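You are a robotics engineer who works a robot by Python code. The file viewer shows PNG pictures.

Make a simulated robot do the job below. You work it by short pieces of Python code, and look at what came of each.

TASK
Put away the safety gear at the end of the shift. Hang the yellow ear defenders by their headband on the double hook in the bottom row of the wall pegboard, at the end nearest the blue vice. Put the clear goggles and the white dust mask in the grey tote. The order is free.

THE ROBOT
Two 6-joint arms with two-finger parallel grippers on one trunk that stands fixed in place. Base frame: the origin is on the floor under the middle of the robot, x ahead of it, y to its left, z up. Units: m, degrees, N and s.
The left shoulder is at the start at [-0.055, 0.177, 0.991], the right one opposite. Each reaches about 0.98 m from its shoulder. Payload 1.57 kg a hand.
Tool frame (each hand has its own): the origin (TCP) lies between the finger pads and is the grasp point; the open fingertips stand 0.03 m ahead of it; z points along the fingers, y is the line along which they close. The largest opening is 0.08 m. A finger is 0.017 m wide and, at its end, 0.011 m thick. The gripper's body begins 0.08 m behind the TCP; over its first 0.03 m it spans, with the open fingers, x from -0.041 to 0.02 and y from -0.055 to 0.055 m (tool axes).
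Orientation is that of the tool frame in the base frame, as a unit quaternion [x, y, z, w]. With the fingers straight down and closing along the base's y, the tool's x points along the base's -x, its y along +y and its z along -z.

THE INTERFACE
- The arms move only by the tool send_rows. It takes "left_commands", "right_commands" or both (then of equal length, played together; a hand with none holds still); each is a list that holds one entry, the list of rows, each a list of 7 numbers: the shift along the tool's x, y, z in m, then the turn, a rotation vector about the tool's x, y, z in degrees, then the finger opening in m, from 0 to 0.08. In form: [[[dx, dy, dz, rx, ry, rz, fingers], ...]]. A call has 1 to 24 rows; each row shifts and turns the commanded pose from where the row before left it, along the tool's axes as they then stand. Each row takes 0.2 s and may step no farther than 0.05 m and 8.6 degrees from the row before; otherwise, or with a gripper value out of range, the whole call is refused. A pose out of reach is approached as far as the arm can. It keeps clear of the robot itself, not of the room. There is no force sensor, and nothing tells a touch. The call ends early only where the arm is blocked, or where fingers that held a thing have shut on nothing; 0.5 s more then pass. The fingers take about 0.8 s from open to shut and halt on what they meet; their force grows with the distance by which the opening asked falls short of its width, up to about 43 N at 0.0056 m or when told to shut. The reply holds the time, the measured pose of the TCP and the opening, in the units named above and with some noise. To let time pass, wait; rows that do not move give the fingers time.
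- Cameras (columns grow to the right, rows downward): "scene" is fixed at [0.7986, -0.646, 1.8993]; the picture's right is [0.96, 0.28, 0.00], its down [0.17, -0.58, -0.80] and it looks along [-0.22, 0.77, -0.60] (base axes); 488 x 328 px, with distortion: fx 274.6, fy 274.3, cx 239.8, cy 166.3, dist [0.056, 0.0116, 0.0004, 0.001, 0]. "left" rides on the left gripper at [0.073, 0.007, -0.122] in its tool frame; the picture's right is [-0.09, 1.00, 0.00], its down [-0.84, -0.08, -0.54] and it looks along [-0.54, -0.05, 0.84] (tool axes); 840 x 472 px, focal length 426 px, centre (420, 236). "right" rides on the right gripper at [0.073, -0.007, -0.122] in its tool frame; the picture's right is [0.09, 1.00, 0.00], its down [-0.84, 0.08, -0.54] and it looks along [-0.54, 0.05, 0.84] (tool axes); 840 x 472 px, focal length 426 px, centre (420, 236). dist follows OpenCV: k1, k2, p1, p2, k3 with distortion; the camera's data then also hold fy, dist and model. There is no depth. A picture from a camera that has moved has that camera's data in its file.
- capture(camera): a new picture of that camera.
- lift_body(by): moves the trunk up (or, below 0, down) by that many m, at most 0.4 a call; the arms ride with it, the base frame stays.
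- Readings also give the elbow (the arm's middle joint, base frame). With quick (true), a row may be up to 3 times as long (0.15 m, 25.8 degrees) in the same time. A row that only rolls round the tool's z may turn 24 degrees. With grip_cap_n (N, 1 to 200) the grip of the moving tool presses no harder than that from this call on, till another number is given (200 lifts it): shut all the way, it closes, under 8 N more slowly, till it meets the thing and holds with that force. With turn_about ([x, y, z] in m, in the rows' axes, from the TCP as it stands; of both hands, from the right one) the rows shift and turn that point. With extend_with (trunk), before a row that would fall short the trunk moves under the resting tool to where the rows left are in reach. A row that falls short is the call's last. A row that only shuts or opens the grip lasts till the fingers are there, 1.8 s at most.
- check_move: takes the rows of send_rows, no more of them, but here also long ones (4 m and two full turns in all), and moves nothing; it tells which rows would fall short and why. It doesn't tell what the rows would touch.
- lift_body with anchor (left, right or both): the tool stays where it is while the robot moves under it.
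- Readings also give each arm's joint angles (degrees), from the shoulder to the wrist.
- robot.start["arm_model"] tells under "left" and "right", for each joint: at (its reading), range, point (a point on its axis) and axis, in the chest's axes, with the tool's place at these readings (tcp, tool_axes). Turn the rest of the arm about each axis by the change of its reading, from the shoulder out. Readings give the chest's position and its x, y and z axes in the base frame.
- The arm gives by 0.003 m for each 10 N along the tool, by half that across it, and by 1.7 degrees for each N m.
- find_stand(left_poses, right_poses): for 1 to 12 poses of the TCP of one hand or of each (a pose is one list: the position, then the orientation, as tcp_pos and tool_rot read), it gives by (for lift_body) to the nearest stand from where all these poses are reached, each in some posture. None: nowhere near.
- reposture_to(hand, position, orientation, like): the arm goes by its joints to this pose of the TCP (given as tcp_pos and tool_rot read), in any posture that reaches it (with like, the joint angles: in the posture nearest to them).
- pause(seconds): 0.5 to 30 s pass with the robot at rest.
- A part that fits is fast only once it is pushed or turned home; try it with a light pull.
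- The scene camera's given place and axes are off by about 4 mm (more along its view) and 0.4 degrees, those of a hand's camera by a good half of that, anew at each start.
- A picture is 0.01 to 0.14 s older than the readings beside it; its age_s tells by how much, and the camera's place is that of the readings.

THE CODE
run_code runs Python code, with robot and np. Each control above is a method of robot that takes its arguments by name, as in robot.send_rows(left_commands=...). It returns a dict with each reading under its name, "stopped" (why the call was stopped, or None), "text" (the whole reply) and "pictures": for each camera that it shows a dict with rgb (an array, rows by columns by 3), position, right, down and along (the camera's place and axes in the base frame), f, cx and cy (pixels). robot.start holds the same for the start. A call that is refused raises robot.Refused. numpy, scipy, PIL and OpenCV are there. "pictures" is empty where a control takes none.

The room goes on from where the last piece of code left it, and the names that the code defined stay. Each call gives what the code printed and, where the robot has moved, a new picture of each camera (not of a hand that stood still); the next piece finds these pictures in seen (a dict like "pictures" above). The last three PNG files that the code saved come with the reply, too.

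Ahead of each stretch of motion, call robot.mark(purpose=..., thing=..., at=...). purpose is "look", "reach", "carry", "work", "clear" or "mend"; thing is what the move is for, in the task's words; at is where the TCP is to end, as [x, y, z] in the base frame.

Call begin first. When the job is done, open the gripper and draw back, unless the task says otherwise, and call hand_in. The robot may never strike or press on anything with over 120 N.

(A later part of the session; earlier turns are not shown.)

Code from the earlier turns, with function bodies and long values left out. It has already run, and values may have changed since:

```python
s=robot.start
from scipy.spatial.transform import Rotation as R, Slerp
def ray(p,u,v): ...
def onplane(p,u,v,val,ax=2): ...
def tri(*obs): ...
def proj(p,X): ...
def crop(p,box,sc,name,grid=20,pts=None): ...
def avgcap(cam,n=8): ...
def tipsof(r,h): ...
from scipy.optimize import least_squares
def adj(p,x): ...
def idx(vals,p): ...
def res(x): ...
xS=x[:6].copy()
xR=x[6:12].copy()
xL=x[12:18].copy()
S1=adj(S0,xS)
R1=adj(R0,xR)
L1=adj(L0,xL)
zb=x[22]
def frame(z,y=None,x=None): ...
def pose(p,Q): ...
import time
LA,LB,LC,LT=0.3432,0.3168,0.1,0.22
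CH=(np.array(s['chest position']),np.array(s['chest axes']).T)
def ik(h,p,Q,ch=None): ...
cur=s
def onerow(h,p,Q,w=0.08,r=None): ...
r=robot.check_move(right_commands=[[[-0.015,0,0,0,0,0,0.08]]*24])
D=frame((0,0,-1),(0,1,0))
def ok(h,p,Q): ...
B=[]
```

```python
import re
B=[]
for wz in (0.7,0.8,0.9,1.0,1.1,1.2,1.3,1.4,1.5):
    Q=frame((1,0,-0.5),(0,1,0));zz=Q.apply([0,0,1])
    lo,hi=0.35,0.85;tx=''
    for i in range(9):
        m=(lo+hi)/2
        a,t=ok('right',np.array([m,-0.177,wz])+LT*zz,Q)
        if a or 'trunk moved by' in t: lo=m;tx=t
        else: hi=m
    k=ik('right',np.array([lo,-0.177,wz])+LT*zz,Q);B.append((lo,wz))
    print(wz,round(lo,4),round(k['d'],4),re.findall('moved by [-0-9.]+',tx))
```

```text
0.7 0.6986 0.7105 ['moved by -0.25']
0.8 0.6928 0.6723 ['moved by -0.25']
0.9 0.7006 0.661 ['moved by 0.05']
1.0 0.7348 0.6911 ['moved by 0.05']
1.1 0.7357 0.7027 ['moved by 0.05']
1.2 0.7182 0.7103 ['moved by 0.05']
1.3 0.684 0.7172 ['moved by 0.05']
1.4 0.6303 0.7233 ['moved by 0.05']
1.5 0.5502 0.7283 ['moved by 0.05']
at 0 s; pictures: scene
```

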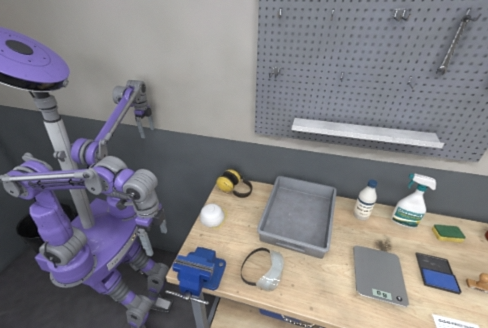

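```python
from scipy.interpolate import PchipInterpolator
from scipy.spatial.transform import RotationSpline
def now(h='left'): return np.array(cur[h+'_tcp_pos']),R.from_quat(cur[h+'_tool_rot'])
def upd(r):
    global cur,CH
    cur=r;CH=(np.array(r['chest position']),np.array(r['chest axes']).T)
    print('t',r['t'],'stopped',r['stopped'],'pos',r['left_tcp_pos'],'rot',r['left_tool_rot'],'w',r['left_width'],'q',r['left_joint angles'])
WID=0.08
def plan(wps,v=0.04,a=7.5,ramp=2.0,start=None,w0=None):
    p0,Q0=start or now()
    ps=np.array([p0]+[w[0] for w in wps],float);Qs=R.concatenate([Q0]+[w[1] for w in wps]);ws=[WID if w0 is None else w0]+[w[2] for w in wps]
    vs=[w[3] if len(w)>3 else v for w in wps]
    t=np.r_[0,np.cumsum([max(np.linalg.norm(ps[i+1]-ps[i])/vs[i],np.degrees((Qs[i].inv()*Qs[i+1]).magnitude())/a,0.05) for i in range(len(wps))])]
    fp=PchipInterpolator(t,ps);fq=Slerp(t,Qs)
    n=max(2,int(np.ceil(t[-1]+ramp*0.5)))
    while True:
        k=np.arange(n)+0.5;sp=np.minimum(1,np.minimum(k,n-k)/ramp);u=np.clip(np.r_[0,np.cumsum(sp)]/sp.sum()*t[-1],0,t[-1])
        P=fp(u);Q=fq(u);Wd=np.interp(u,t,ws)
        rows=np.array([np.r_[Q[i].inv().apply(P[i+1]-P[i]),(Q[i].inv()*Q[i+1]).as_rotvec(degrees=True),Wd[i+1]] for i in range(n)])
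        if np.linalg.norm(rows[:,:3],axis=1).max()<0.049 and np.linalg.norm(rows[:,3:6],axis=1).max()<8.5: return rows,P,Q
        n+=1
def go(wps,**kw):
    global WID
    rows,P,Q=plan(wps,**kw)
    dm=max(ik('left',P[i],Q[i])['d'] for i in range(len(P)));print(len(rows),'rows, dmax',round(dm,3));assert dm<0.657
    for i in range(0,len(rows),24):
        r=robot.send_rows(left_commands=[rows[i:i+24].tolist()]);upd(r);WID=float(rows[i:i+24][-1,6])
        if r['stopped']: print(r['text']);break
    return r
robot.mark(purpose='reach',thing='white dust mask',at=[0.417,0.18,0.985])
r=robot.lift_body(by=0.054);upd(r);print(r['text'])
r=go([((0.26,0.27,1.16),D,0.08)])
```

```text
t 1.2 stopped None pos [-0.0222, 0.4376, 1.235] rot [0.001, 1.0, 0.0, 0.002] w 0.0797 q [96.8, -24.2, 0.0, 73.1, 3.9, 90.5, -96.7]
t: 1.2
left_tcp_pos: [-0.0222, 0.4376, 1.235]
left_tool_rot: [0.001, 1.0, 0.0, 0.002]
left_width: 0.0797
left_joint angles: [96.8, -24.2, 0.0, 73.1, 3.9, 90.5, -96.7]
left_elbow: [0.0174, 0.0355, 1.3585]
right_tcp_pos: [0.3785, -0.1776, 1.2331]
right_tool_rot: [0.0, 1.0, 0.0, 0.0]
right_width: 0.0799
right_joint angles: [0.0, -5.8, 0.0, 73.6, 0.0, 86.1, 0.0]
right_elbow: [-0.0291, -0.1787, 1.3899]
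trunk travel left (down, up): [-0.327, 0.0]
chest position: [-0.0483, -0.0, 1.0496]
chest axes: [[0.9977, 0.0, -0.0672], [0.0, 1.0, 0.0001], [0.0672, -0.0001, 0.9977]]
10 rows, dmax 0.438
t 2.0 stopped None pos [-0.016, 0.4344, 1.2332] rot [0.001, 1.0, 0.0, 0.003] w 0.0797 q [95.8, -24.7, 0.0, 72.7, 4.1, 90.4, -95.7]
at 2 s; pictures: scene, right, left
```

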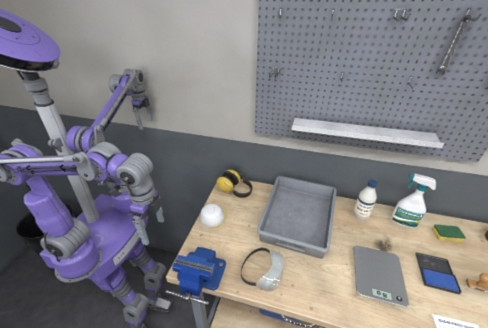

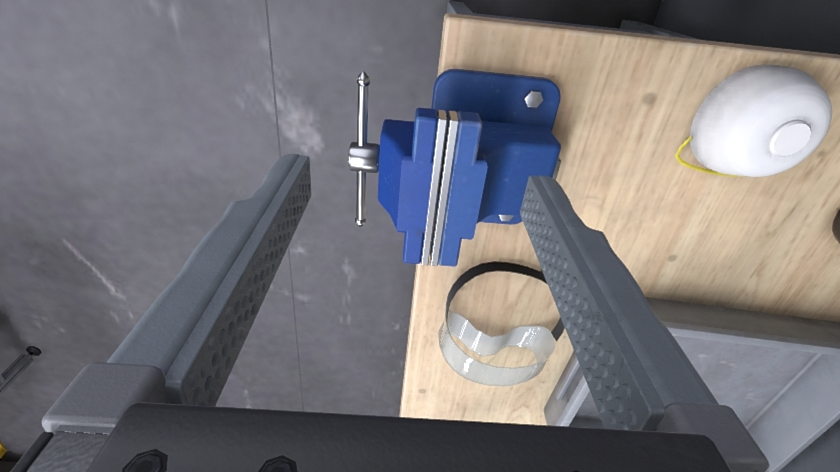

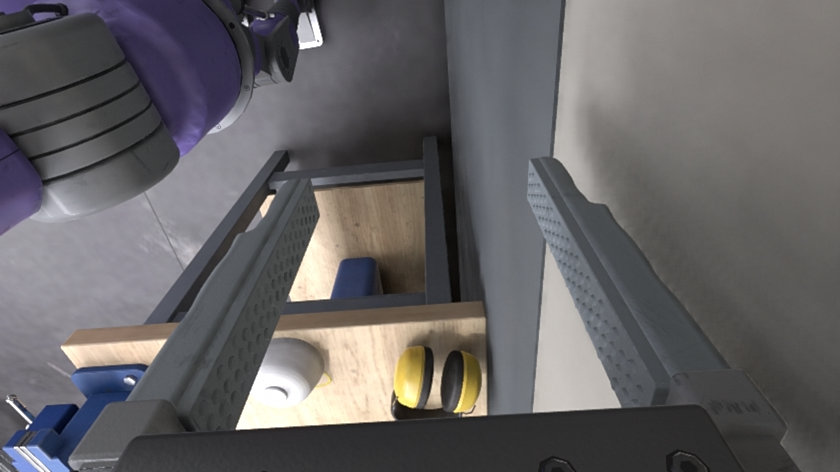

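```python
print(r['text'])
rows,P,Q=plan([((0.26,0.27,1.16),D,0.08)])
print(robot.check_move(left_commands=[rows.tolist()])['text'])
for i in range(len(P)): print(P[i],ik('left',P[i],Q[i])['q'].round(0))
R2=avgcap('right',4);L2=avgcap('left',4)
crop(R2,(660,50,840,200),6,'a.png',10)
crop(L2,(230,310,510,430),5,'b.png',10)
crop(seen['scene'],(0,40,200,260),5,'c.png',0)
```

```text
t: 2.0
left_tcp_pos: [-0.016, 0.4344, 1.2332]
left_tool_rot: [0.001, 1.0, 0.0, 0.003]
left_width: 0.0797
left_joint angles: [95.8, -24.7, 0.0, 72.7, 4.1, 90.4, -95.7]
left_elbow: [0.0174, 0.0335, 1.3616]
left hand out of reach, approached as far as the arm can: row 1 (row 1: the arm would meet the robot's body; short by 0.005 m and 0.0 degrees)
right_tcp_pos: [0.3797, -0.1761, 1.2349]
right_tool_rot: [0.0, 1.0, 0.0, 0.002]
right_width: 0.0799
right_joint angles: [0.1, -5.7, 0.0, 73.2, 0.0, 85.9, 0.0]
right_elbow: [-0.0273, -0.1733, 1.3916]
left joints allow a turn about the tool's z of: [70.0, -260.0]
trunk travel left (down, up): [-0.327, 0.0]
chest position: [-0.0482, 0.0002, 1.0495]
chest axes: [[0.9977, 0.0, -0.0679], [0.0, 1.0, -0.0001], [0.0679, 0.0001, 0.9977]]
left hand would fall short: row 1, 2, 3, 4, 5, 6, 7, 8, 9, 10 (row 1: the arm would meet the robot's body; short by 0.01 m and 0.0 degrees; another posture of the arm reaches the last pose; with extend_with the robot looks for a place from which the rows are in reach)
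[-0.016   0.4344  1.2332] [ 96. -25.   0.  73.   4.  90. -96.]
[-0.0074  0.4293  1.2309] [ 94. -26.   0.  73.   4.  90. -94.]
[0.0185 0.4138 1.2241] [ 88. -29.   0.  72.   4.  90. -88.]
[0.053  0.3933 1.2149] [ 79. -32.   0.  72.   4.  89. -79.]
[0.0875 0.3728 1.2058] [ 68. -34.   0.  72.   4.  88. -68.]
[0.122  0.3522 1.1966] [ 57. -34.   0.  73.   3.  88. -57.]
[0.1565 0.3317 1.1874] [ 46. -34.   0.  74.   3.  87. -46.]
[0.191  0.3111 1.1783] [ 36. -32.   0.  77.   2.  87. -36.]
[0.2255 0.2906 1.1691] [ 27. -29.   0.  80.   2.  87. -27.]
[0.2514 0.2751 1.1623] [ 22. -26.   0.  82.   1.  86. -22.]
[0.26 0.27 1.16] [ 20. -25.   0.  83.   1.  86. -20.]
at 2 s; pictures: scene, a.png, b.png, c.png
```

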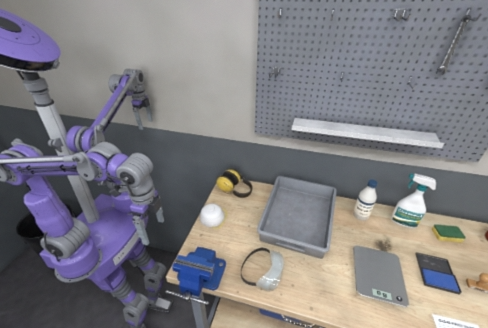

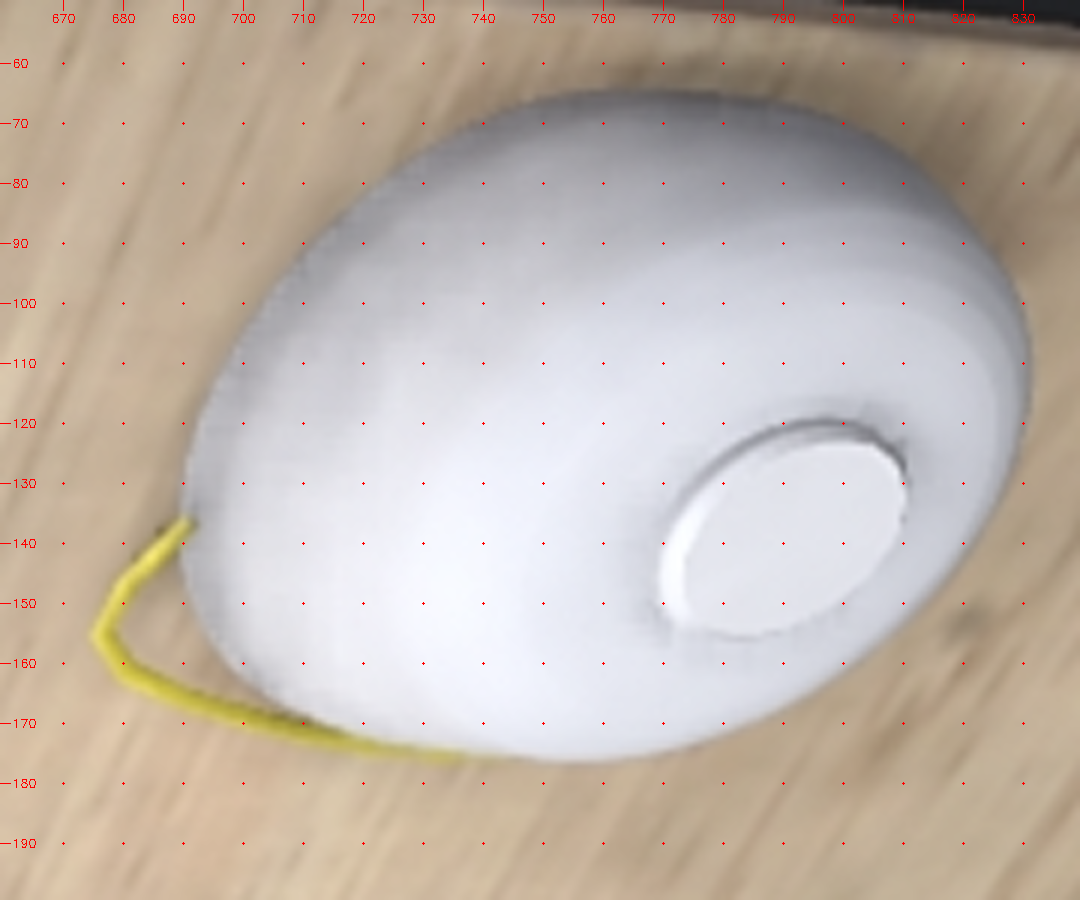

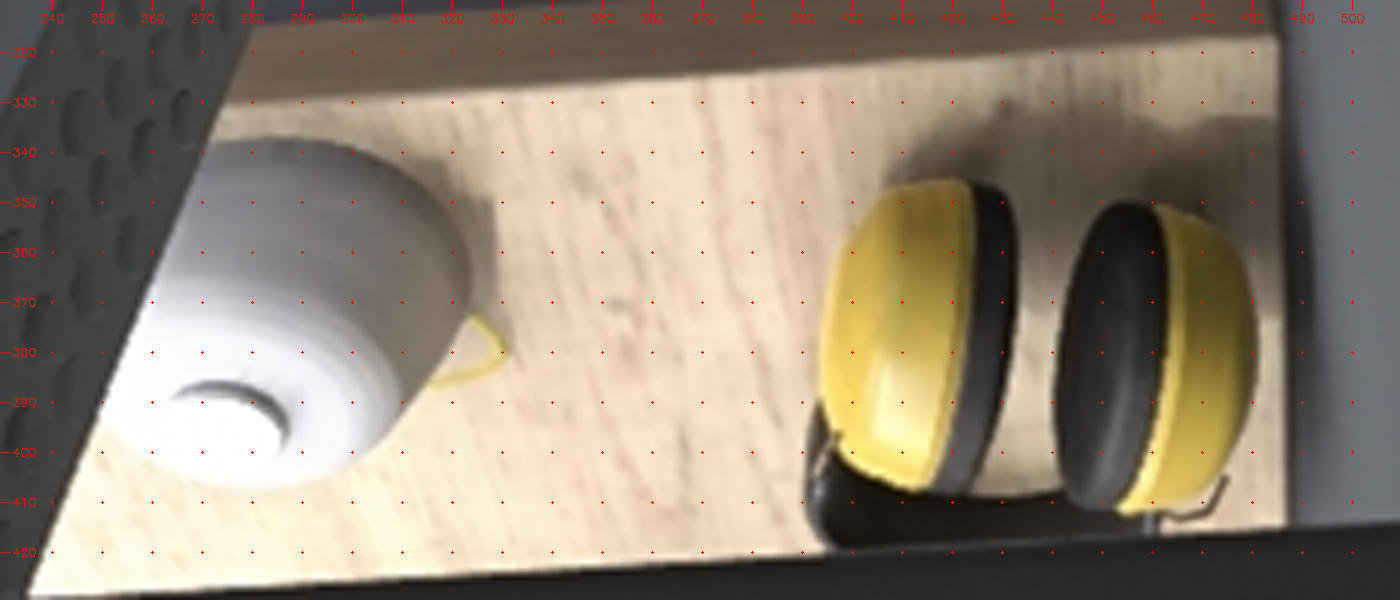

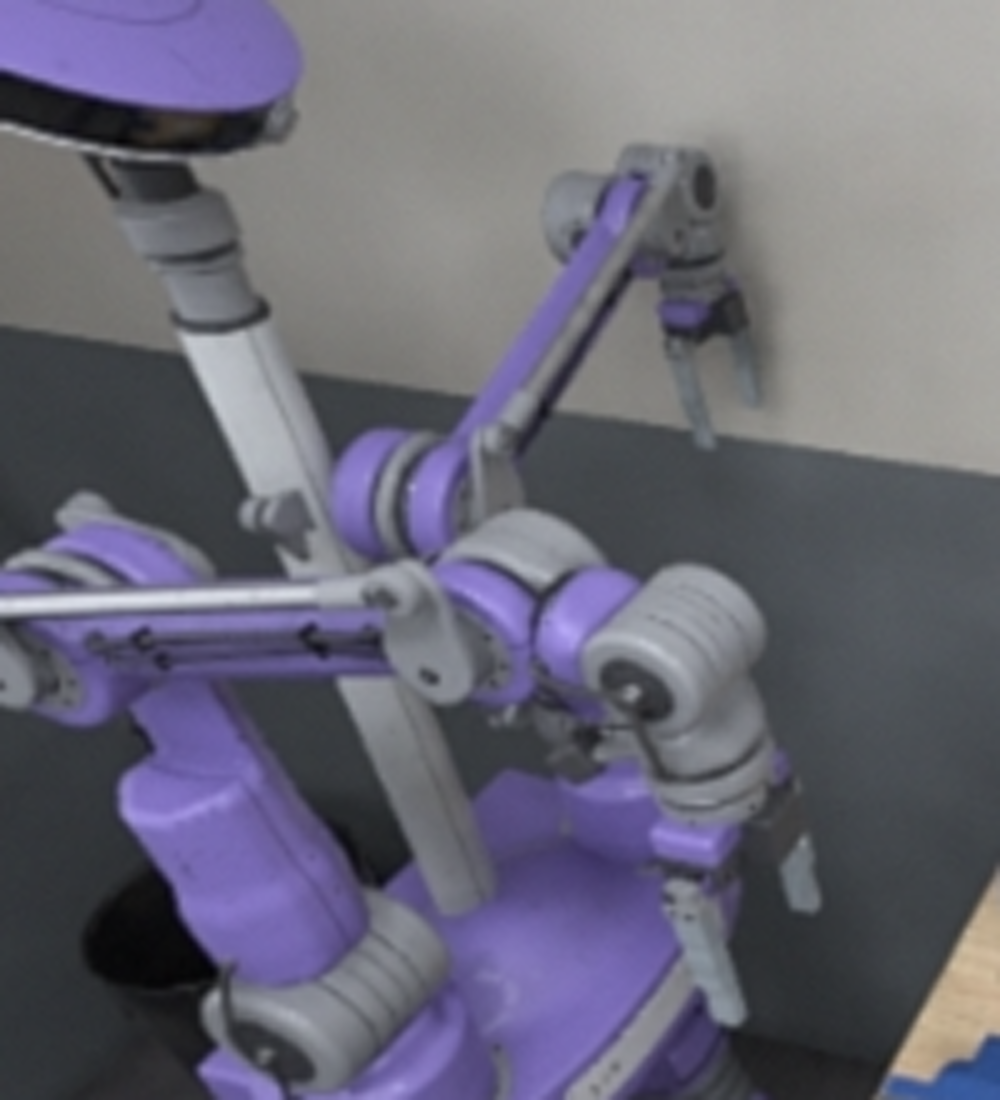

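```python
def chk(wps,**kw):
    rows,P,Q=plan(wps,**kw)
    if len(rows)>24 or kw.get('start'):
        ii=np.unique(np.linspace(0,len(P)-1,24).round().astype(int));pp,QQ=now();rows=[]
        for i in ii:
            rows.append(np.r_[QQ.inv().apply(P[i]-pp),(QQ.inv()*Q[int(i)]).as_rotvec(degrees=True),0.08]);pp,QQ=P[i],Q[int(i)]
        rows=np.array(rows)
    return robot.check_move(left_commands=[rows.tolist()])['text']
for w1 in [(0.1,0.434,1.233),(0.15,0.43,1.21),(0.15,0.42,1.2),(0.15,0.41,1.18),(0.1,0.42,1.16),(0.1,0.41,1.13),(0.1,0.42,1.3)]:
    print(w1,chk([(w1,D,0.08),((0.28,0.30,1.16),D,0.08)]))
R2a=adj(R2,xR);L2a=adj(L2,xL)
V,e=tri((R2a,792,139),(L2a,275,396.5),(S1,211,208.3));print(V,e)
for uv in [(773.5,143),(810.5,133),(798,122.5),(784,155.5)]: print(onplane(R2a,*uv,V[2])-V)
for uv in [(690,135),(765,64.5),(715,83)]: print(onplane(R2a,*uv,zb)-V)
print(onplane(L2a,324,364,zb)-V,onplane(L2a,288,337,zb)-V)
```

```text
(0.1, 0.434, 1.233) left hand would fall short: row 1, 2, 3, 4, 5, 6, 7, 8, 9, 10, 11 (row 1: the arm would meet the robot's body; short by 0.01 m and 0.0 degrees; another posture of the arm reaches the last pose; with extend_with the robot looks for a place from which the rows are in reach)
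(0.15, 0.43, 1.21) left hand would fall short: row 1, 2, 3, 4, 5, 6, 7, 8, 9, 10, 11 (row 1: the arm would meet the robot's body; short by 0.011 m and 0.0 degrees; another posture of the arm reaches the last pose; with extend_with the robot looks for a place from which the rows are in reach)
(0.15, 0.42, 1.2) left hand would fall short: row 1, 2, 3, 4, 5, 6, 7, 8, 9, 10 (row 1: the arm would meet the robot's body; short by 0.012 m and 0.0 degrees; another posture of the arm reaches the last pose; with extend_with the robot looks for a place from which the rows are in reach)
(0.15, 0.41, 1.18) left hand would fall short: row 1, 2, 3, 4, 5, 6, 7, 8, 9, 10 (row 1: the arm would meet the robot's body; short by 0.012 m and 0.0 degrees; another posture of the arm reaches the last pose; with extend_with the robot looks for a place from which the rows are in reach)
(0.1, 0.42, 1.16) left hand would fall short: row 1, 2, 3, 4, 5, 6, 7, 8, 9, 10 (row 1: the arm would meet the robot's body; short by 0.012 m and 0.0 degrees; another posture of the arm reaches the last pose; with extend_with the robot looks for a place from which the rows are in reach)
(0.1, 0.41, 1.13) left hand would fall short: row 1, 2, 3, 4, 5, 6, 7, 8, 9, 10, 11 (row 1: the arm would meet the robot's body; short by 0.012 m and 0.0 degrees; another posture of the arm reaches the last pose; with extend_with the robot looks for a place from which the rows are in reach)
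(0.1, 0.42, 1.3) left hand would fall short: row 1, 2, 3, 4, 5, 6, 7, 8, 9, 10, 11, 12 (row 1: the arm would meet the robot's body; short by 0.012 m and 0.0 degrees; another posture of the arm reaches the last pose; with extend_with the robot looks for a place from which the rows are in reach)
[0.4188 0.1812 0.9673] [0.0023, 0.0016, 0.0033]
[ 0.005  -0.0124  0.    ]
[-0.0077  0.0169  0.    ]
[-0.0161 -0.0006  0.    ]
[0.0161 0.0047 0.    ]
[ 0.0236 -0.0513 -0.0636]
[-0.0538 -0.0085 -0.0636]
[-0.0319 -0.05   -0.0636]
[ 0.013   0.0579 -0.0636] [-0.0515  0.0171 -0.0636]
at 2 s; pictures: scene
```

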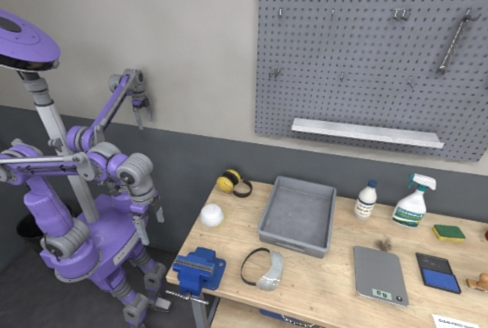

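```python
p0,Q0=now()
for dv in [(0,0,0),(.02,0,0),(-.02,0,0),(0,.02,0),(0,-.02,0),(0,0,.02),(0,0,-.02),(0,0,-.1),(0,0,.1)]:
    print(dv,ok('left',p0+dv,Q0)[1][:130])
rows,P,Q=plan([((0.15,0.42,1.2),D,0.08),((0.28,0.30,1.16),D,0.08)])
for rr in ([-0.01,0,0],[-0.02,0,0],[0,-0.01,0],[0,0.01,0],[0.01,0,0]):
    print(rr,robot.check_move(left_commands=[[[0,0,0,0,0,0,0.08]]*8+rows.tolist()],right_commands=[[rr+[0,0,0,0.08]]*8+[[0,0,0,0,0,0,0.08]]*len(rows)])['text'])
```

```text
(0, 0, 0) every row is in reach
(0.02, 0, 0) left hand would fall short: row 1 (row 1: the arm would meet the robot's body; short by 0.02 m and 0.0 degrees; the last pose is i
(-0.02, 0, 0) every row is in reach
(0, 0.02, 0) left hand would fall short: row 1 (row 1: the arm would meet the robot's body; short by 0.012 m and 0.0 degrees; the last pose is 
(0, -0.02, 0) every row is in reach
(0, 0, 0.02) every row is in reach
(0, 0, -0.02) left hand would fall short: row 1 (row 1: the arm would meet the robot's body; short by 0.009 m and 0.0 degrees; the last pose is 
(0, 0, -0.1) left hand would fall short: row 1 (row 1: the arm would meet the robot's body; short by 0.089 m and 0.0 degrees; the last pose is 
(0, 0, 0.1) every row is in reach
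[-0.01, 0, 0] left hand would fall short: row 9, 10, 11, 12, 13, 14, 15, 16, 17, 18 (row 9: the arm would meet the robot's body; short by 0.012 m and 0.0 degrees; another posture of the arm reaches the last pose; with extend_with the robot looks for a place from which the rows are in reach)
[-0.02, 0, 0] left hand would fall short: row 9, 10, 11, 12, 13, 14, 15, 16, 17, 18 (row 9: the arm would meet the robot's body; short by 0.012 m and 0.0 degrees; another posture of the arm reaches the last pose; with extend_with the robot looks for a place from which the rows are in reach)
[0, -0.01, 0] left hand would fall short: row 9, 10, 11, 12, 13, 14, 15, 16, 17, 18 (row 9: the arm would meet the robot's body; short by 0.012 m and 0.0 degrees; another posture of the arm reaches the last pose; with extend_with the robot looks for a place from which the rows are in reach)
[0, 0.01, 0] left hand would fall short: row 9, 10, 11, 12, 13, 14, 15, 16, 17, 18 (row 9: the arm would meet the robot's body; short by 0.012 m and 0.0 degrees; another posture of the arm reaches the last pose; with extend_with the robot looks for a place from which the rows are in reach)
[0.01, 0, 0] left hand would fall short: row 9, 10, 11, 12, 13, 14, 15, 16, 17, 18 (row 9: the arm would meet the robot's body; short by 0.012 m and 0.0 degrees; another posture of the arm reaches the last pose; with extend_with the robot looks for a place from which the rows are in reach)
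at 2 s; pictures: scene
```

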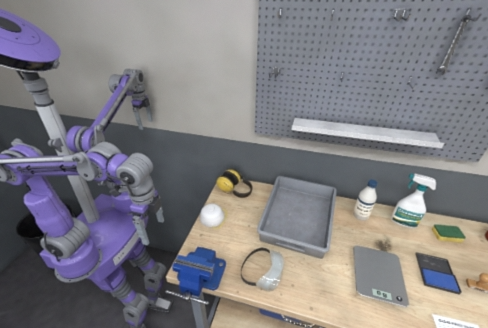

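```python
for y in (0.43,0.41):
  for z in (1.26,1.29,1.32,1.35,1.38,1.41):
    print(y,z,chk([((-0.012,y,z),D,0.08),((0.12,y,z),D,0.08),((0.28,0.30,1.16),D,0.08)])[:140])
for x_,y in [(0.02,0.43),(0.05,0.43),(0.08,0.43),(0.11,0.43),(0.14,0.43),(0.14,0.40),(0.18,0.38)]:
    print(x_,y,[(z,robot.find_stand(left_poses=[pose((x_,y,z),D)])['by']) for z in (1.16,1.2,1.24,1.28,1.32,1.36,1.4)])
```

```text
0.43 1.26 left hand would fall short: row 2, 3, 4, 5, 6, 7, 8, 9, 10, 11, 12 (row 2: the arm would meet the robot's body; short by 0.015 m and 0.0 deg
0.43 1.29 left hand would fall short: row 3, 4, 5, 6, 7, 8, 9, 10, 11, 12, 13, 14 (row 3: the arm would meet the robot's body; short by 0.01 m and 0.0
0.43 1.32 left hand would fall short: row 4, 5, 6, 7, 8, 9, 10, 11, 12, 13, 14, 15 (row 4: the arm would meet the robot's body; short by 0.008 m and 0
0.43 1.35 every row is in reach
0.43 1.38 every row is in reach
0.43 1.41 every row is in reach
0.41 1.26 left hand would fall short: row 2, 3, 4, 5, 6, 7, 8, 9, 10, 11, 12 (row 2: the arm would meet the robot's body; short by 0.008 m and 0.0 deg
0.41 1.29 left hand would fall short: row 3, 4, 5, 6, 7, 8, 9, 10, 11, 12, 13, 14 (row 3: the arm would meet the robot's body; short by 0.004 m and 0.
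0.41 1.32 left hand would fall short: row 4, 5, 6, 7, 8, 9, 10, 11, 12, 13, 14, 15 (row 4: the arm would meet the robot's body; short by 0.005 m and 0
0.41 1.35 left hand would fall short: row 5, 6, 7, 8, 9, 10, 11, 12, 13, 14, 15, 16 (row 5: the arm would meet the robot's body; short by 0.007 m and 
0.41 1.38 every row is in reach
0.41 1.41 every row is in reach
0.02 0.43 [(1.16, -0.2), (1.2, -0.2), (1.24, -0.1), (1.28, -0.1), (1.32, -0.1), (1.36, 0.0), (1.4, 0.0)]
0.05 0.43 [(1.16, -0.2), (1.2, -0.2), (1.24, -0.1), (1.28, -0.1), (1.32, -0.1), (1.36, 0.0), (1.4, 0.0)]
0.08 0.43 [(1.16, -0.2), (1.2, -0.1), (1.24, -0.1), (1.28, -0.1), (1.32, 0.0), (1.36, 0.0), (1.4, 0.0)]
0.11 0.43 [(1.16, -0.2), (1.2, -0.1), (1.24, -0.1), (1.28, -0.1), (1.32, 0.0), (1.36, 0.0), (1.4, 0.0)]
0.14 0.43 [(1.16, -0.1), (1.2, -0.1), (1.24, -0.1), (1.28, 0.0), (1.32, 0.0), (1.36, 0.0), (1.4, 0.0)]
0.14 0.4 [(1.16, -0.2), (1.2, -0.1), (1.24, -0.1), (1.28, -0.1), (1.32, -0.1), (1.36, 0.0), (1.4, 0.0)]
0.18 0.38 [(1.16, -0.2), (1.2, -0.1), (1.24, -0.1), (1.28, -0.1), (1.32, 0.0), (1.36, 0.0), (1.4, 0.0)]
at 2 s; pictures: scene
```

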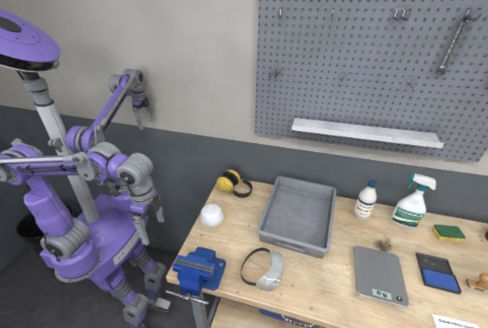

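```python
_go=go
def go(wps,**kw):
    t=chk(wps,**kw);print(t);assert t.startswith('every row')
    return _go(wps,**kw)
wps=[((-0.008,0.424,1.345),D,0.08),((0.045,0.415,1.39),D,0.08),((0.14,0.395,1.36),D,0.08),((0.32,0.28,1.15),D,0.08)]
robot.mark(purpose='reach',thing='white dust mask',at=[0.417,0.18,0.985])
r=go(wps)
```

```text
every row is in reach
16 rows, dmax 0.581
t 5.6 stopped None pos [0.3194, 0.2799, 1.1508] rot [-0.001, 1.0, -0.001, -0.003] w 0.0797 q [18.2, -14.0, 0.0, 87.8, 1.2, 86.6, -18.2]
at 6 s; pictures: scene, left
```

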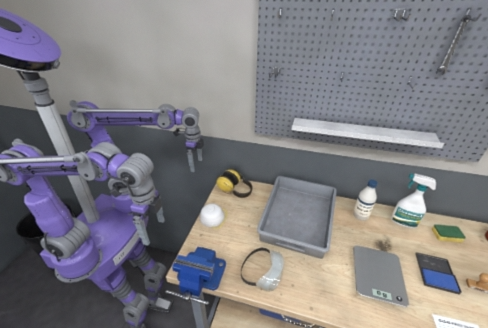

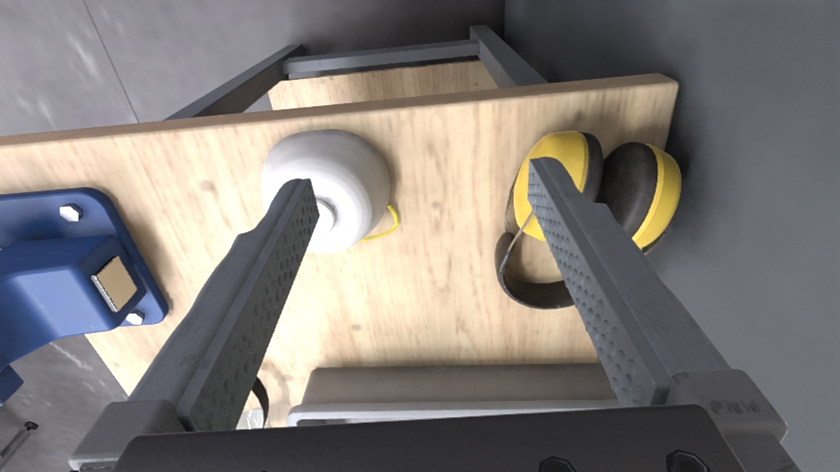

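```python
L3=avgcap('left',4)
crop(L3,(480,110,700,320),5,'a.png',10)
crop(L3,(180,110,420,340),4.5,'b.png',10)
L3a=adj(L3,xL)
print(tri((L3a,208,186),(R1,675,114),(R2a,649,99)))
print(tri((L3a,356,327.5),(R1,694,284),(R2a,671,258)))
print(tri((L3a,678.5,83),(L1,487.5,346.5),(L2a,485,317)))
print('bolt',tri((L3a,69,212.5),(R1,547,115),(R2a,533.5,100)))
for uv in [(318,367.5),(600,364)]: print(onplane(L3a,*uv,0.902))
```

```text
(array([0.4067, 0.0671, 0.9069]), [0.0003, 0.0016, 0.0018])
(array([0.6018, 0.175 , 0.9069]), [0.001, 0.0022, 0.0012])
(array([0.3525, 0.493 , 0.9035]), [0.0001, 0.0015, 0.0014])
bolt (array([ 0.4125, -0.0586,  0.9292]), [0.0014, 0.0015, 0.0028])
[0.6739 0.1118 0.902 ]
[0.7009 0.4741 0.902 ]
at 6 s; pictures: a.png, b.png
```

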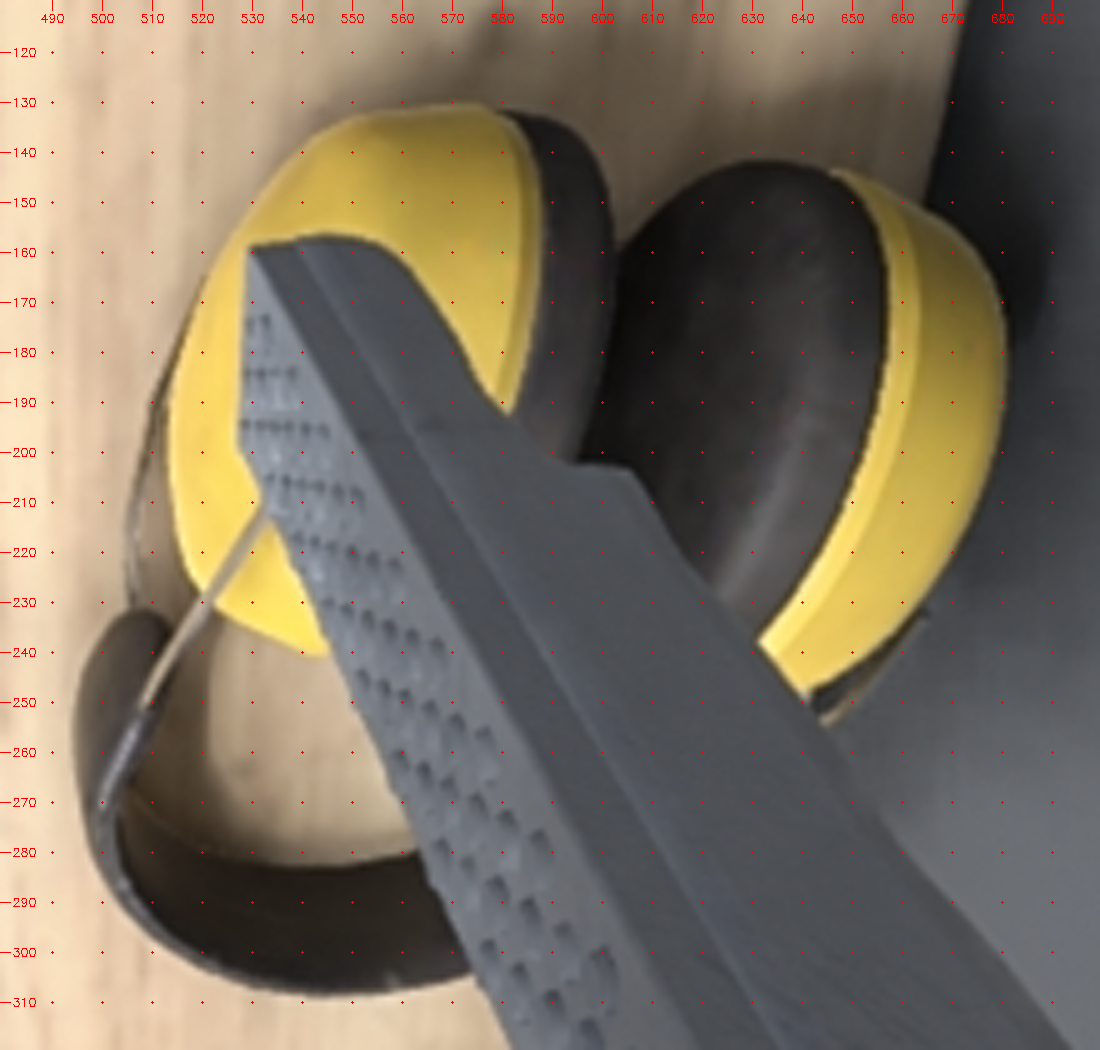

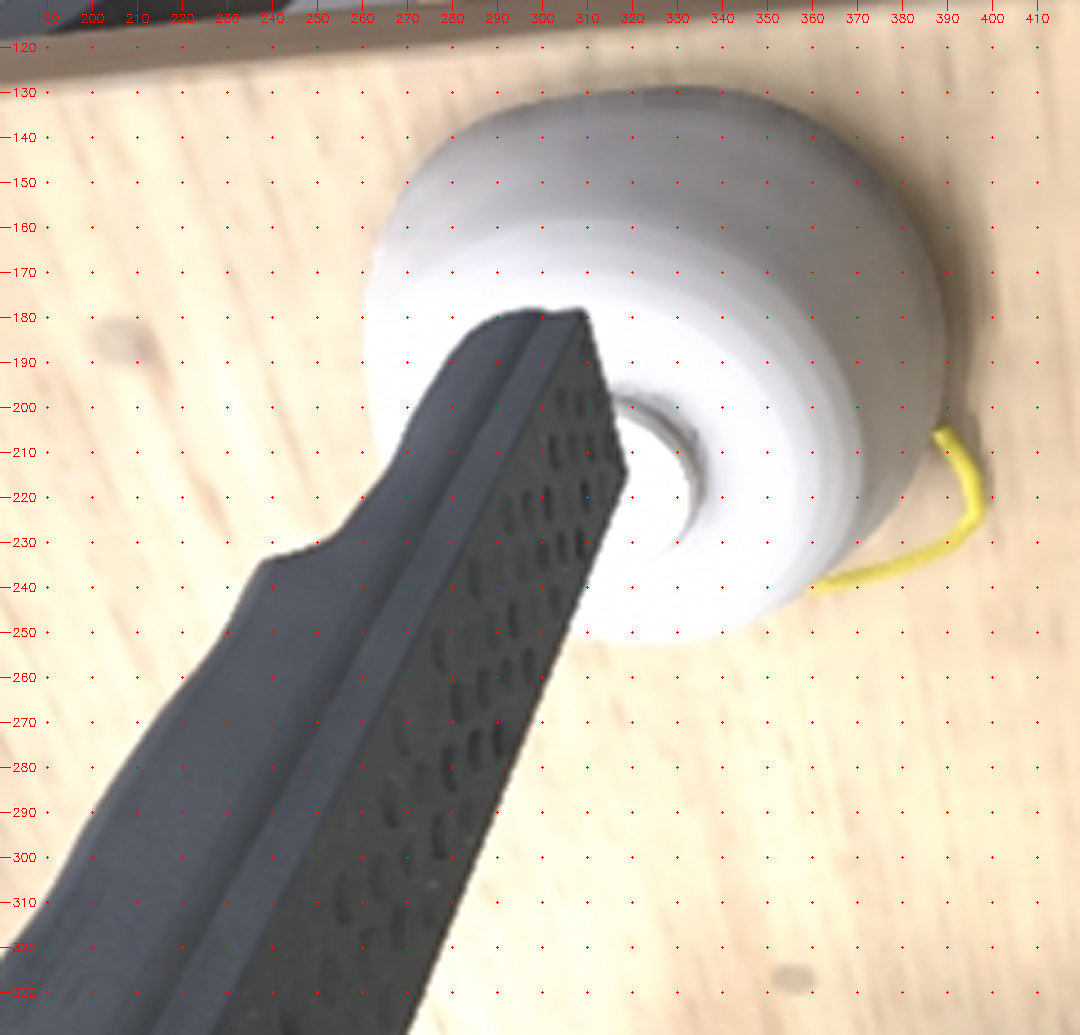

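```python
sil={'R2':(R2a,[(689.5,135),(692,118),(700,100),(715,83),(740,69),(765,64.3),(790,66.5),(810,75.5),(824,90),(831,108),(829,128),(819,146),(800,163),(780,173),(755,176.5),(730,174.5),(708,168.5),(694,154)]),
'L2':(L2a,[(275,337.5),(288,337),(302,339.5),(315,347),(322,356),(324,365),(321,376),(315,387),(309,395),(300,403),(290,406.7),(280,407.3),(268,405.5),(257,400),(251,394.5)]),
'L3':(L3a,[(263.5,210),(260.5,190),(261.5,170),(268,153),(282,139),(305,131),(330,128.7),(352,132),(372,145),(385,164),(390,186),(387,207),(376,226),(360,240),(342,250),(325,252.5),(308,251.5)]),
'R1':(R1,[(719,157),(722,135),(735,112),(755,92),(780,80),(808,76.5),(835,79),(835,193),(800,200),(765,197),(738,187),(723,173)]),
'S':(S1,[(199.8,215),(201.5,208.5),(206,204.5),(212,203),(218,205.3),(221.5,209.5),(223.7,216),(221.3,222),(216,226),(210,226.8),(204,224.5),(200.5,220)])}
from scipy.spatial import ConvexHull
th=np.linspace(0,2*np.pi,72,endpoint=False)
def maskpts(m):
    cx,cy,a,b,ang,h,n1,n2=m
    t=np.linspace(0,np.pi/2,24);rr=np.cos(t).clip(1e-9)**(2/n1);zz=np.sin(t).clip(1e-9)**(2/n2)
    X=np.stack([np.outer(rr,a*np.cos(th)).ravel(),np.outer(rr,b*np.sin(th)).ravel(),np.repeat(zz*h,len(th))],1)
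    return R.from_euler('z',ang).apply(X)+[cx,cy,0.905]
def hd(uv,obs):
    e=ConvexHull(uv).equations;return (np.array(obs)@e[:,:2].T+e[:,2]).max(1)
def rs(m):
    X=maskpts(m[:8]);return np.concatenate([hd(proj(p,X)+m[8+2*i:10+2*i],o) for i,(p,o) in enumerate(sil.values())]+[m[8:]/2])
o=least_squares(rs,[0.417,0.18,0.053,0.06,0,0.058,2.5,2.5]+[0]*10,x_scale=[.01]*4+[1,.01,1,1]+[1]*10);m=o.x;print(m,np.std(o.fun))
for rr in (0.016,0.025,0.03,0.034,0.036,0.038,0.04,0.042,0.045):
    f=lambda q:m[5]*(1-(q/m[2])**m[6])**(1/m[7]);print(rr,round(f(rr),4),round(np.degrees(np.arctan((f(rr-1e-4)-f(rr+1e-4))/2e-4)),1))
val={'R2':(R2a,[(773.5,143),(810.5,133),(798,122.7),(784,155.5),(780,130.5),(803,146.5),(775,151),(807,125)]),'L3':(L3a,[(318,202.5),(327,207.5),(332.5,219),(330,228),(326,232.5)]),'L2':(L2a,[(268,389.3),(275,388.8),(282,391.5),(285.8,396.5)]),'R1':(R1,[(817.5,167),(823,153),(835,144.5),(821,177),(832,178.5)])}
def rv(v):
    X=np.stack([v[0]+v[3]*np.cos(th),v[1]+v[3]*np.sin(th),v[2]+0*th],1)
    ks=list(sil);return np.concatenate([hd(proj(p,X)+m[8+2*ks.index(k):10+2*ks.index(k)],o) for k,(p,o) in val.items()])
o=least_squares(rv,[0.418,0.18,0.967,0.016]);print(o.x,np.std(o.fun))
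```

```text
[ 0.4178  0.1809  0.0571  0.06   -0.05    0.0644  3.1946  1.9444  0.2245
  1.7665  0.497   0.6258 -0.4175 -0.2867 -0.3909 -1.2766 -0.1394  0.2327] 0.8570473920495307
0.016 0.0638 6.5
0.025 0.062 17.4
0.03 0.06 25.7
0.034 0.0577 33.3
0.036 0.0563 37.3
0.038 0.0547 41.5
0.04 0.0528 45.6
0.042 0.0506 49.8
0.045 0.0466 56.1
[0.4164 0.1806 0.9686 0.0162] 0.8064584782422194
at 6 s; pictures: none, as the robot has not moved
```

```python
p0,Q0=now()
def intool(p,u,v,ax,val,pose_=None):
    p0,Q0=pose_ or now();o,d=ray(p,u,v);o=Q0.inv().apply(o-p0);d=Q0.inv().apply(d);return o+d*(val-o[ax])/d[ax]
for uv,yy in [((309.5,178.3),-.03985),((319,215),-.03985),((529,159),.03985),((527,198.5),.03985)]: print(intool(L3,*uv,1,yy))
robot.mark(purpose='reach',thing='white dust mask',at=[0.417,0.181,0.994])
r=go([((0.40,0.197,1.07),D,0.055),((0.417,0.181,1.025),D,0.048,0.025)])
L4=avgcap('left',4);S4=adj(avgcap('scene'),xS);R4=adj(avgcap('right',4),xR)
crop(L4,(280,40,560,280),4,'a.png',20,[[0.4164+0.0162*np.cos(t),0.1806+0.0162*np.sin(t),0.9686] for t in th[::4]])
```

```text
[ 0.0086 -0.0398  0.0204]
[-0.0071 -0.0398  0.0205]
[0.0092 0.0398 0.0193]
[-0.0068  0.0398  0.0194]
every row is in reach
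7 rows, dmax 0.417
t 7.4 stopped None pos [0.4167, 0.1836, 1.0246] rot [-0.001, 1.0, 0.0, 0.0] w 0.0491 q [0.9, 4.5, 0.0, 111.6, 0.2, 86.1, -0.9]
at 7 s; pictures: scene, left, a.png
```

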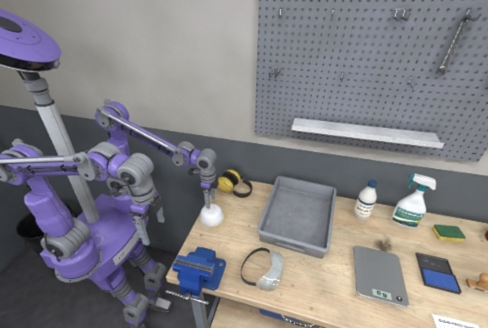

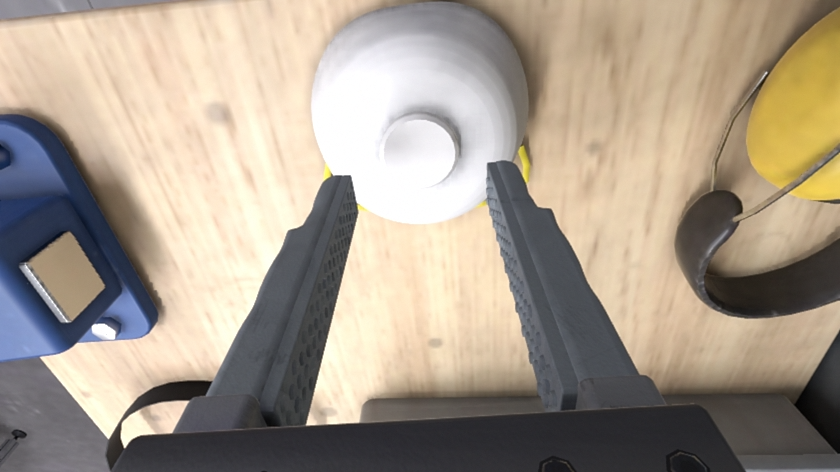

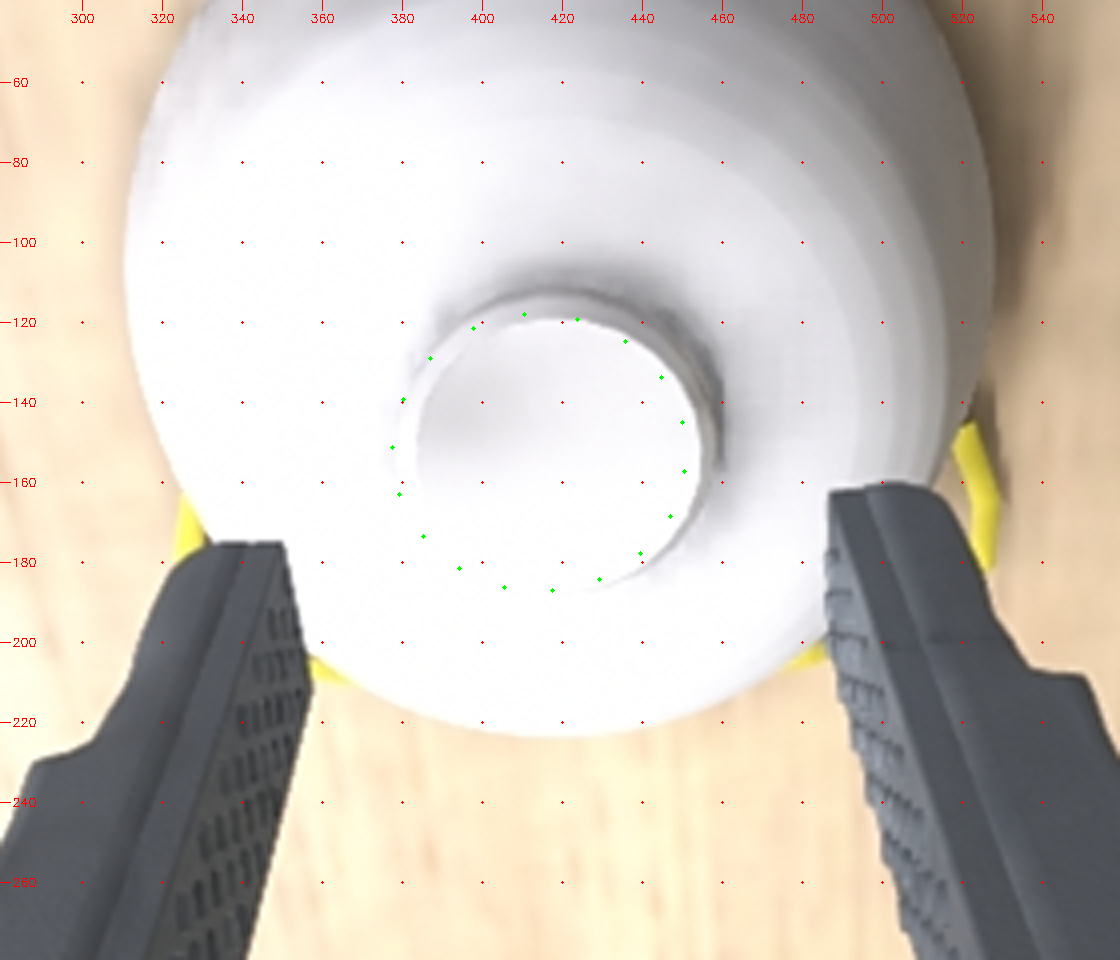

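```python
c=robot.capture(camera='left');print(c['text'],c.keys())
p0,Q0=now()
tp=[p0+Q0.apply([sx*0.0085,sy*0.0245,z]) for sx in(-1,1) for sy in (-1,1) for z in (0.02,0.03)]
crop(R4,(670,50,840,230),6,'a.png',10,tp)
crop(S4,(190,170,230,230),16,'b.png',5,tp)
crop(L4,(640,0,840,340),3.5,'c.png',20)
print(L4['position'],seen['left']['position'],Q0.inv().apply(L4['position']-p0))
```

```text
taken dict_keys(['stopped', 'text', 'taken', 'pictures'])
[0.3452 0.1901 1.1461] [0.3452 0.1901 1.1461] [ 0.0715  0.0066 -0.1215]
at 7 s; pictures: a.png, b.png, c.png
```

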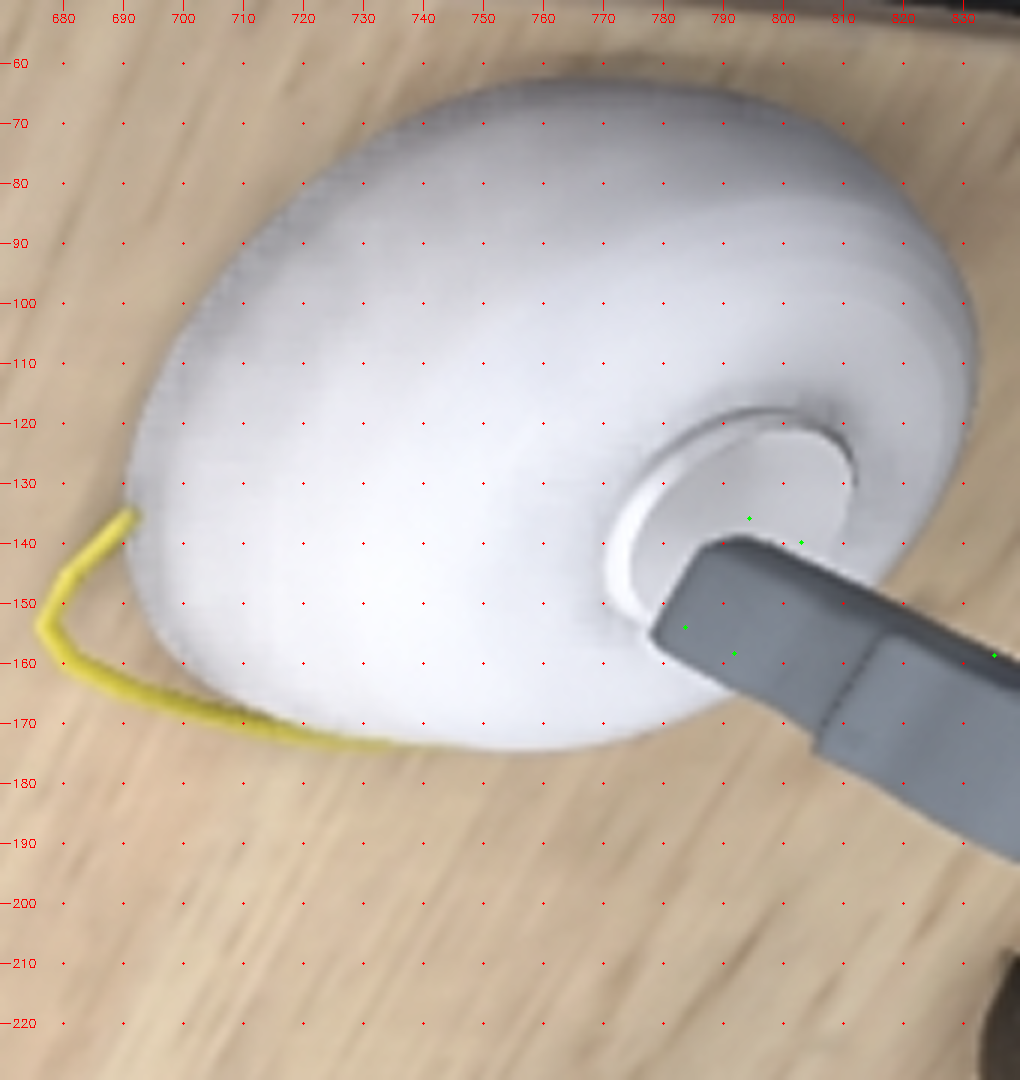

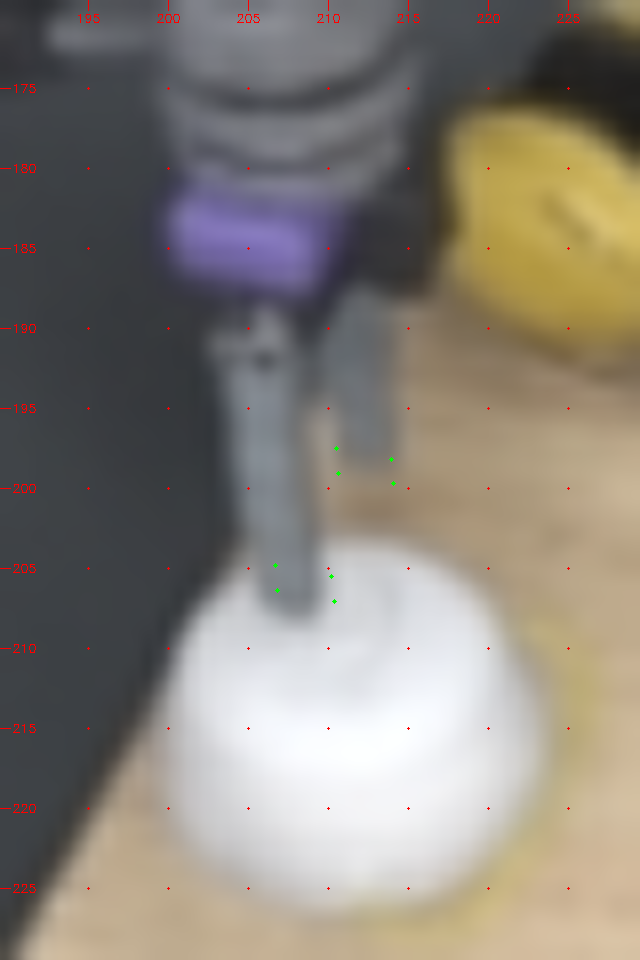

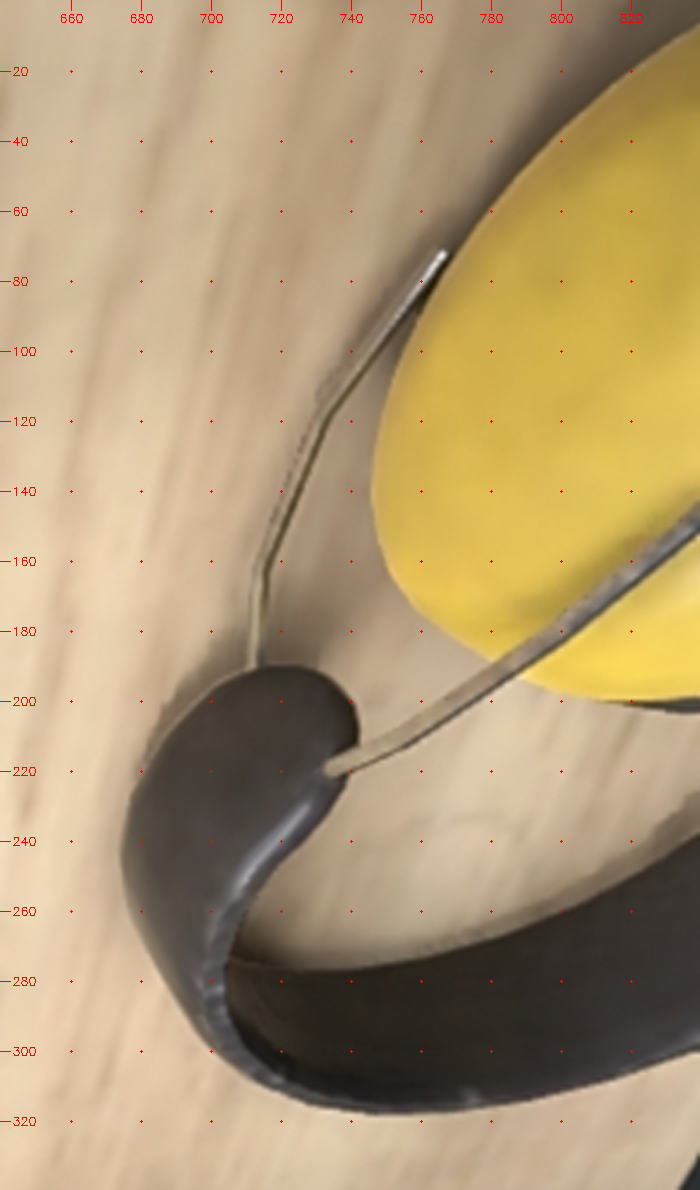

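```python
L4a=adj(L4,xL)
print('outer tip edge',onplane(R4,782.5,147.5,0.1836-0.0245-0.011,1),onplane(R4,782.5,147.5,0.1836-0.0245-0.008,1))
print('inner rear corner',tri((R4,793,138.5),(L4a,350,175)))
print(tri((L4a,218,113),(R2a,649,99),(L3a,208,186),(R1,675,114)),tri((L4a,435,343),(R2a,671,258),(L3a,356,327.5),(R1,694,284)))
print('L only',tri((L4,218,113),(L3,208,186)),tri((L4,435,343),(L3,356,327.5)))
val['L4']=(L4a,[(383.5,152),(419,119.3),(454.5,154),(445,177),(432,185.3),(445,130),(393,129)])
for ks in (['L4','L3'],['L4','L3','L2'],['L4','R2','R1'],list(val)):
    def rv(v):
        X=np.stack([v[0]+v[3]*np.cos(th),v[1]+v[3]*np.sin(th),v[2]+0*th],1)
        return np.concatenate([hd(proj(val[k][0],X),val[k][1]) for k in ks])
    o=least_squares(rv,[0.418,0.18,0.967,0.016]);print(ks,o.x,np.std(o.fun))
v=o.x
for z in (0.967,0.964,0.962,0.96): print(z,onplane(L4a,419,111.3,z)-v[:3],onplane(L4a,459,149,z)-v[:3],onplane(R2a,769,143,z)-v[:3])
```

```text
outer tip edge [0.4173 0.1481 1.0016] [0.4183 0.1511 0.9984]
inner rear corner (array([0.4099, 0.156 , 0.9981]), [0.0002, 0.0002])
(array([0.4066, 0.0673, 0.9065]), [0.0008, 0.002, 0.0005, 0.0014]) (array([0.6021, 0.1756, 0.9063]), [0.0008, 0.0012, 0.0013, 0.0022])
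L only (array([0.4054, 0.0719, 0.9121]), [0.0, 0.0]) (array([0.6014, 0.178 , 0.9083]), [0.0009, 0.0009])
['L4', 'L3'] [0.4151 0.1817 0.9718 0.0156] 0.3300212650576085
['L4', 'L3', 'L2'] [0.4159 0.1816 0.9698 0.0158] 0.5354922413907123
['L4', 'R2', 'R1'] [0.4169 0.1815 0.9674 0.0161] 1.4956759925439966
['R2', 'L3', 'L2', 'R1', 'L4'] [0.4168 0.1813 0.968  0.016 ] 1.3644912709900674
0.967 [-0.0192  0.0021 -0.001 ] [-0.0009  0.0182 -0.001 ] [ 0.0075 -0.0164 -0.001 ]
0.964 [-0.0183  0.002  -0.004 ] [ 0.0003  0.0183 -0.004 ] [ 0.0084 -0.0137 -0.004 ]
0.962 [-0.0177  0.0019 -0.006 ] [ 0.0011  0.0185 -0.006 ] [ 0.009  -0.0119 -0.006 ]
0.96 [-0.0171  0.0019 -0.008 ] [ 0.0019  0.0186 -0.008 ] [ 0.0096 -0.0101 -0.008 ]
at 7 s; pictures: none, as the robot has not moved
```

```python
robot.mark(purpose='reach',thing='white dust mask',at=[0.4165,0.1815,0.991])
r=go([((0.4165,0.1815,0.991),D,0.043)],v=0.012)
L5=avgcap('left',4);R5=adj(avgcap('right',4),xR)
crop(L5,(300,100,540,300),4,'a.png',20)
crop(R5,(720,80,840,200),8,'b.png',10)
```

```text
every row is in reach
4 rows, dmax 0.392
t 8.5 stopped None pos [0.4187, 0.1803, 0.9897] rot [-0.001, 1.0, -0.001, 0.0] w 0.0429 q [0.6, 7.5, 0.0, 118.0, 0.2, 86.1, -0.5]
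at 8 s; pictures: scene, left, a.png, b.png
```

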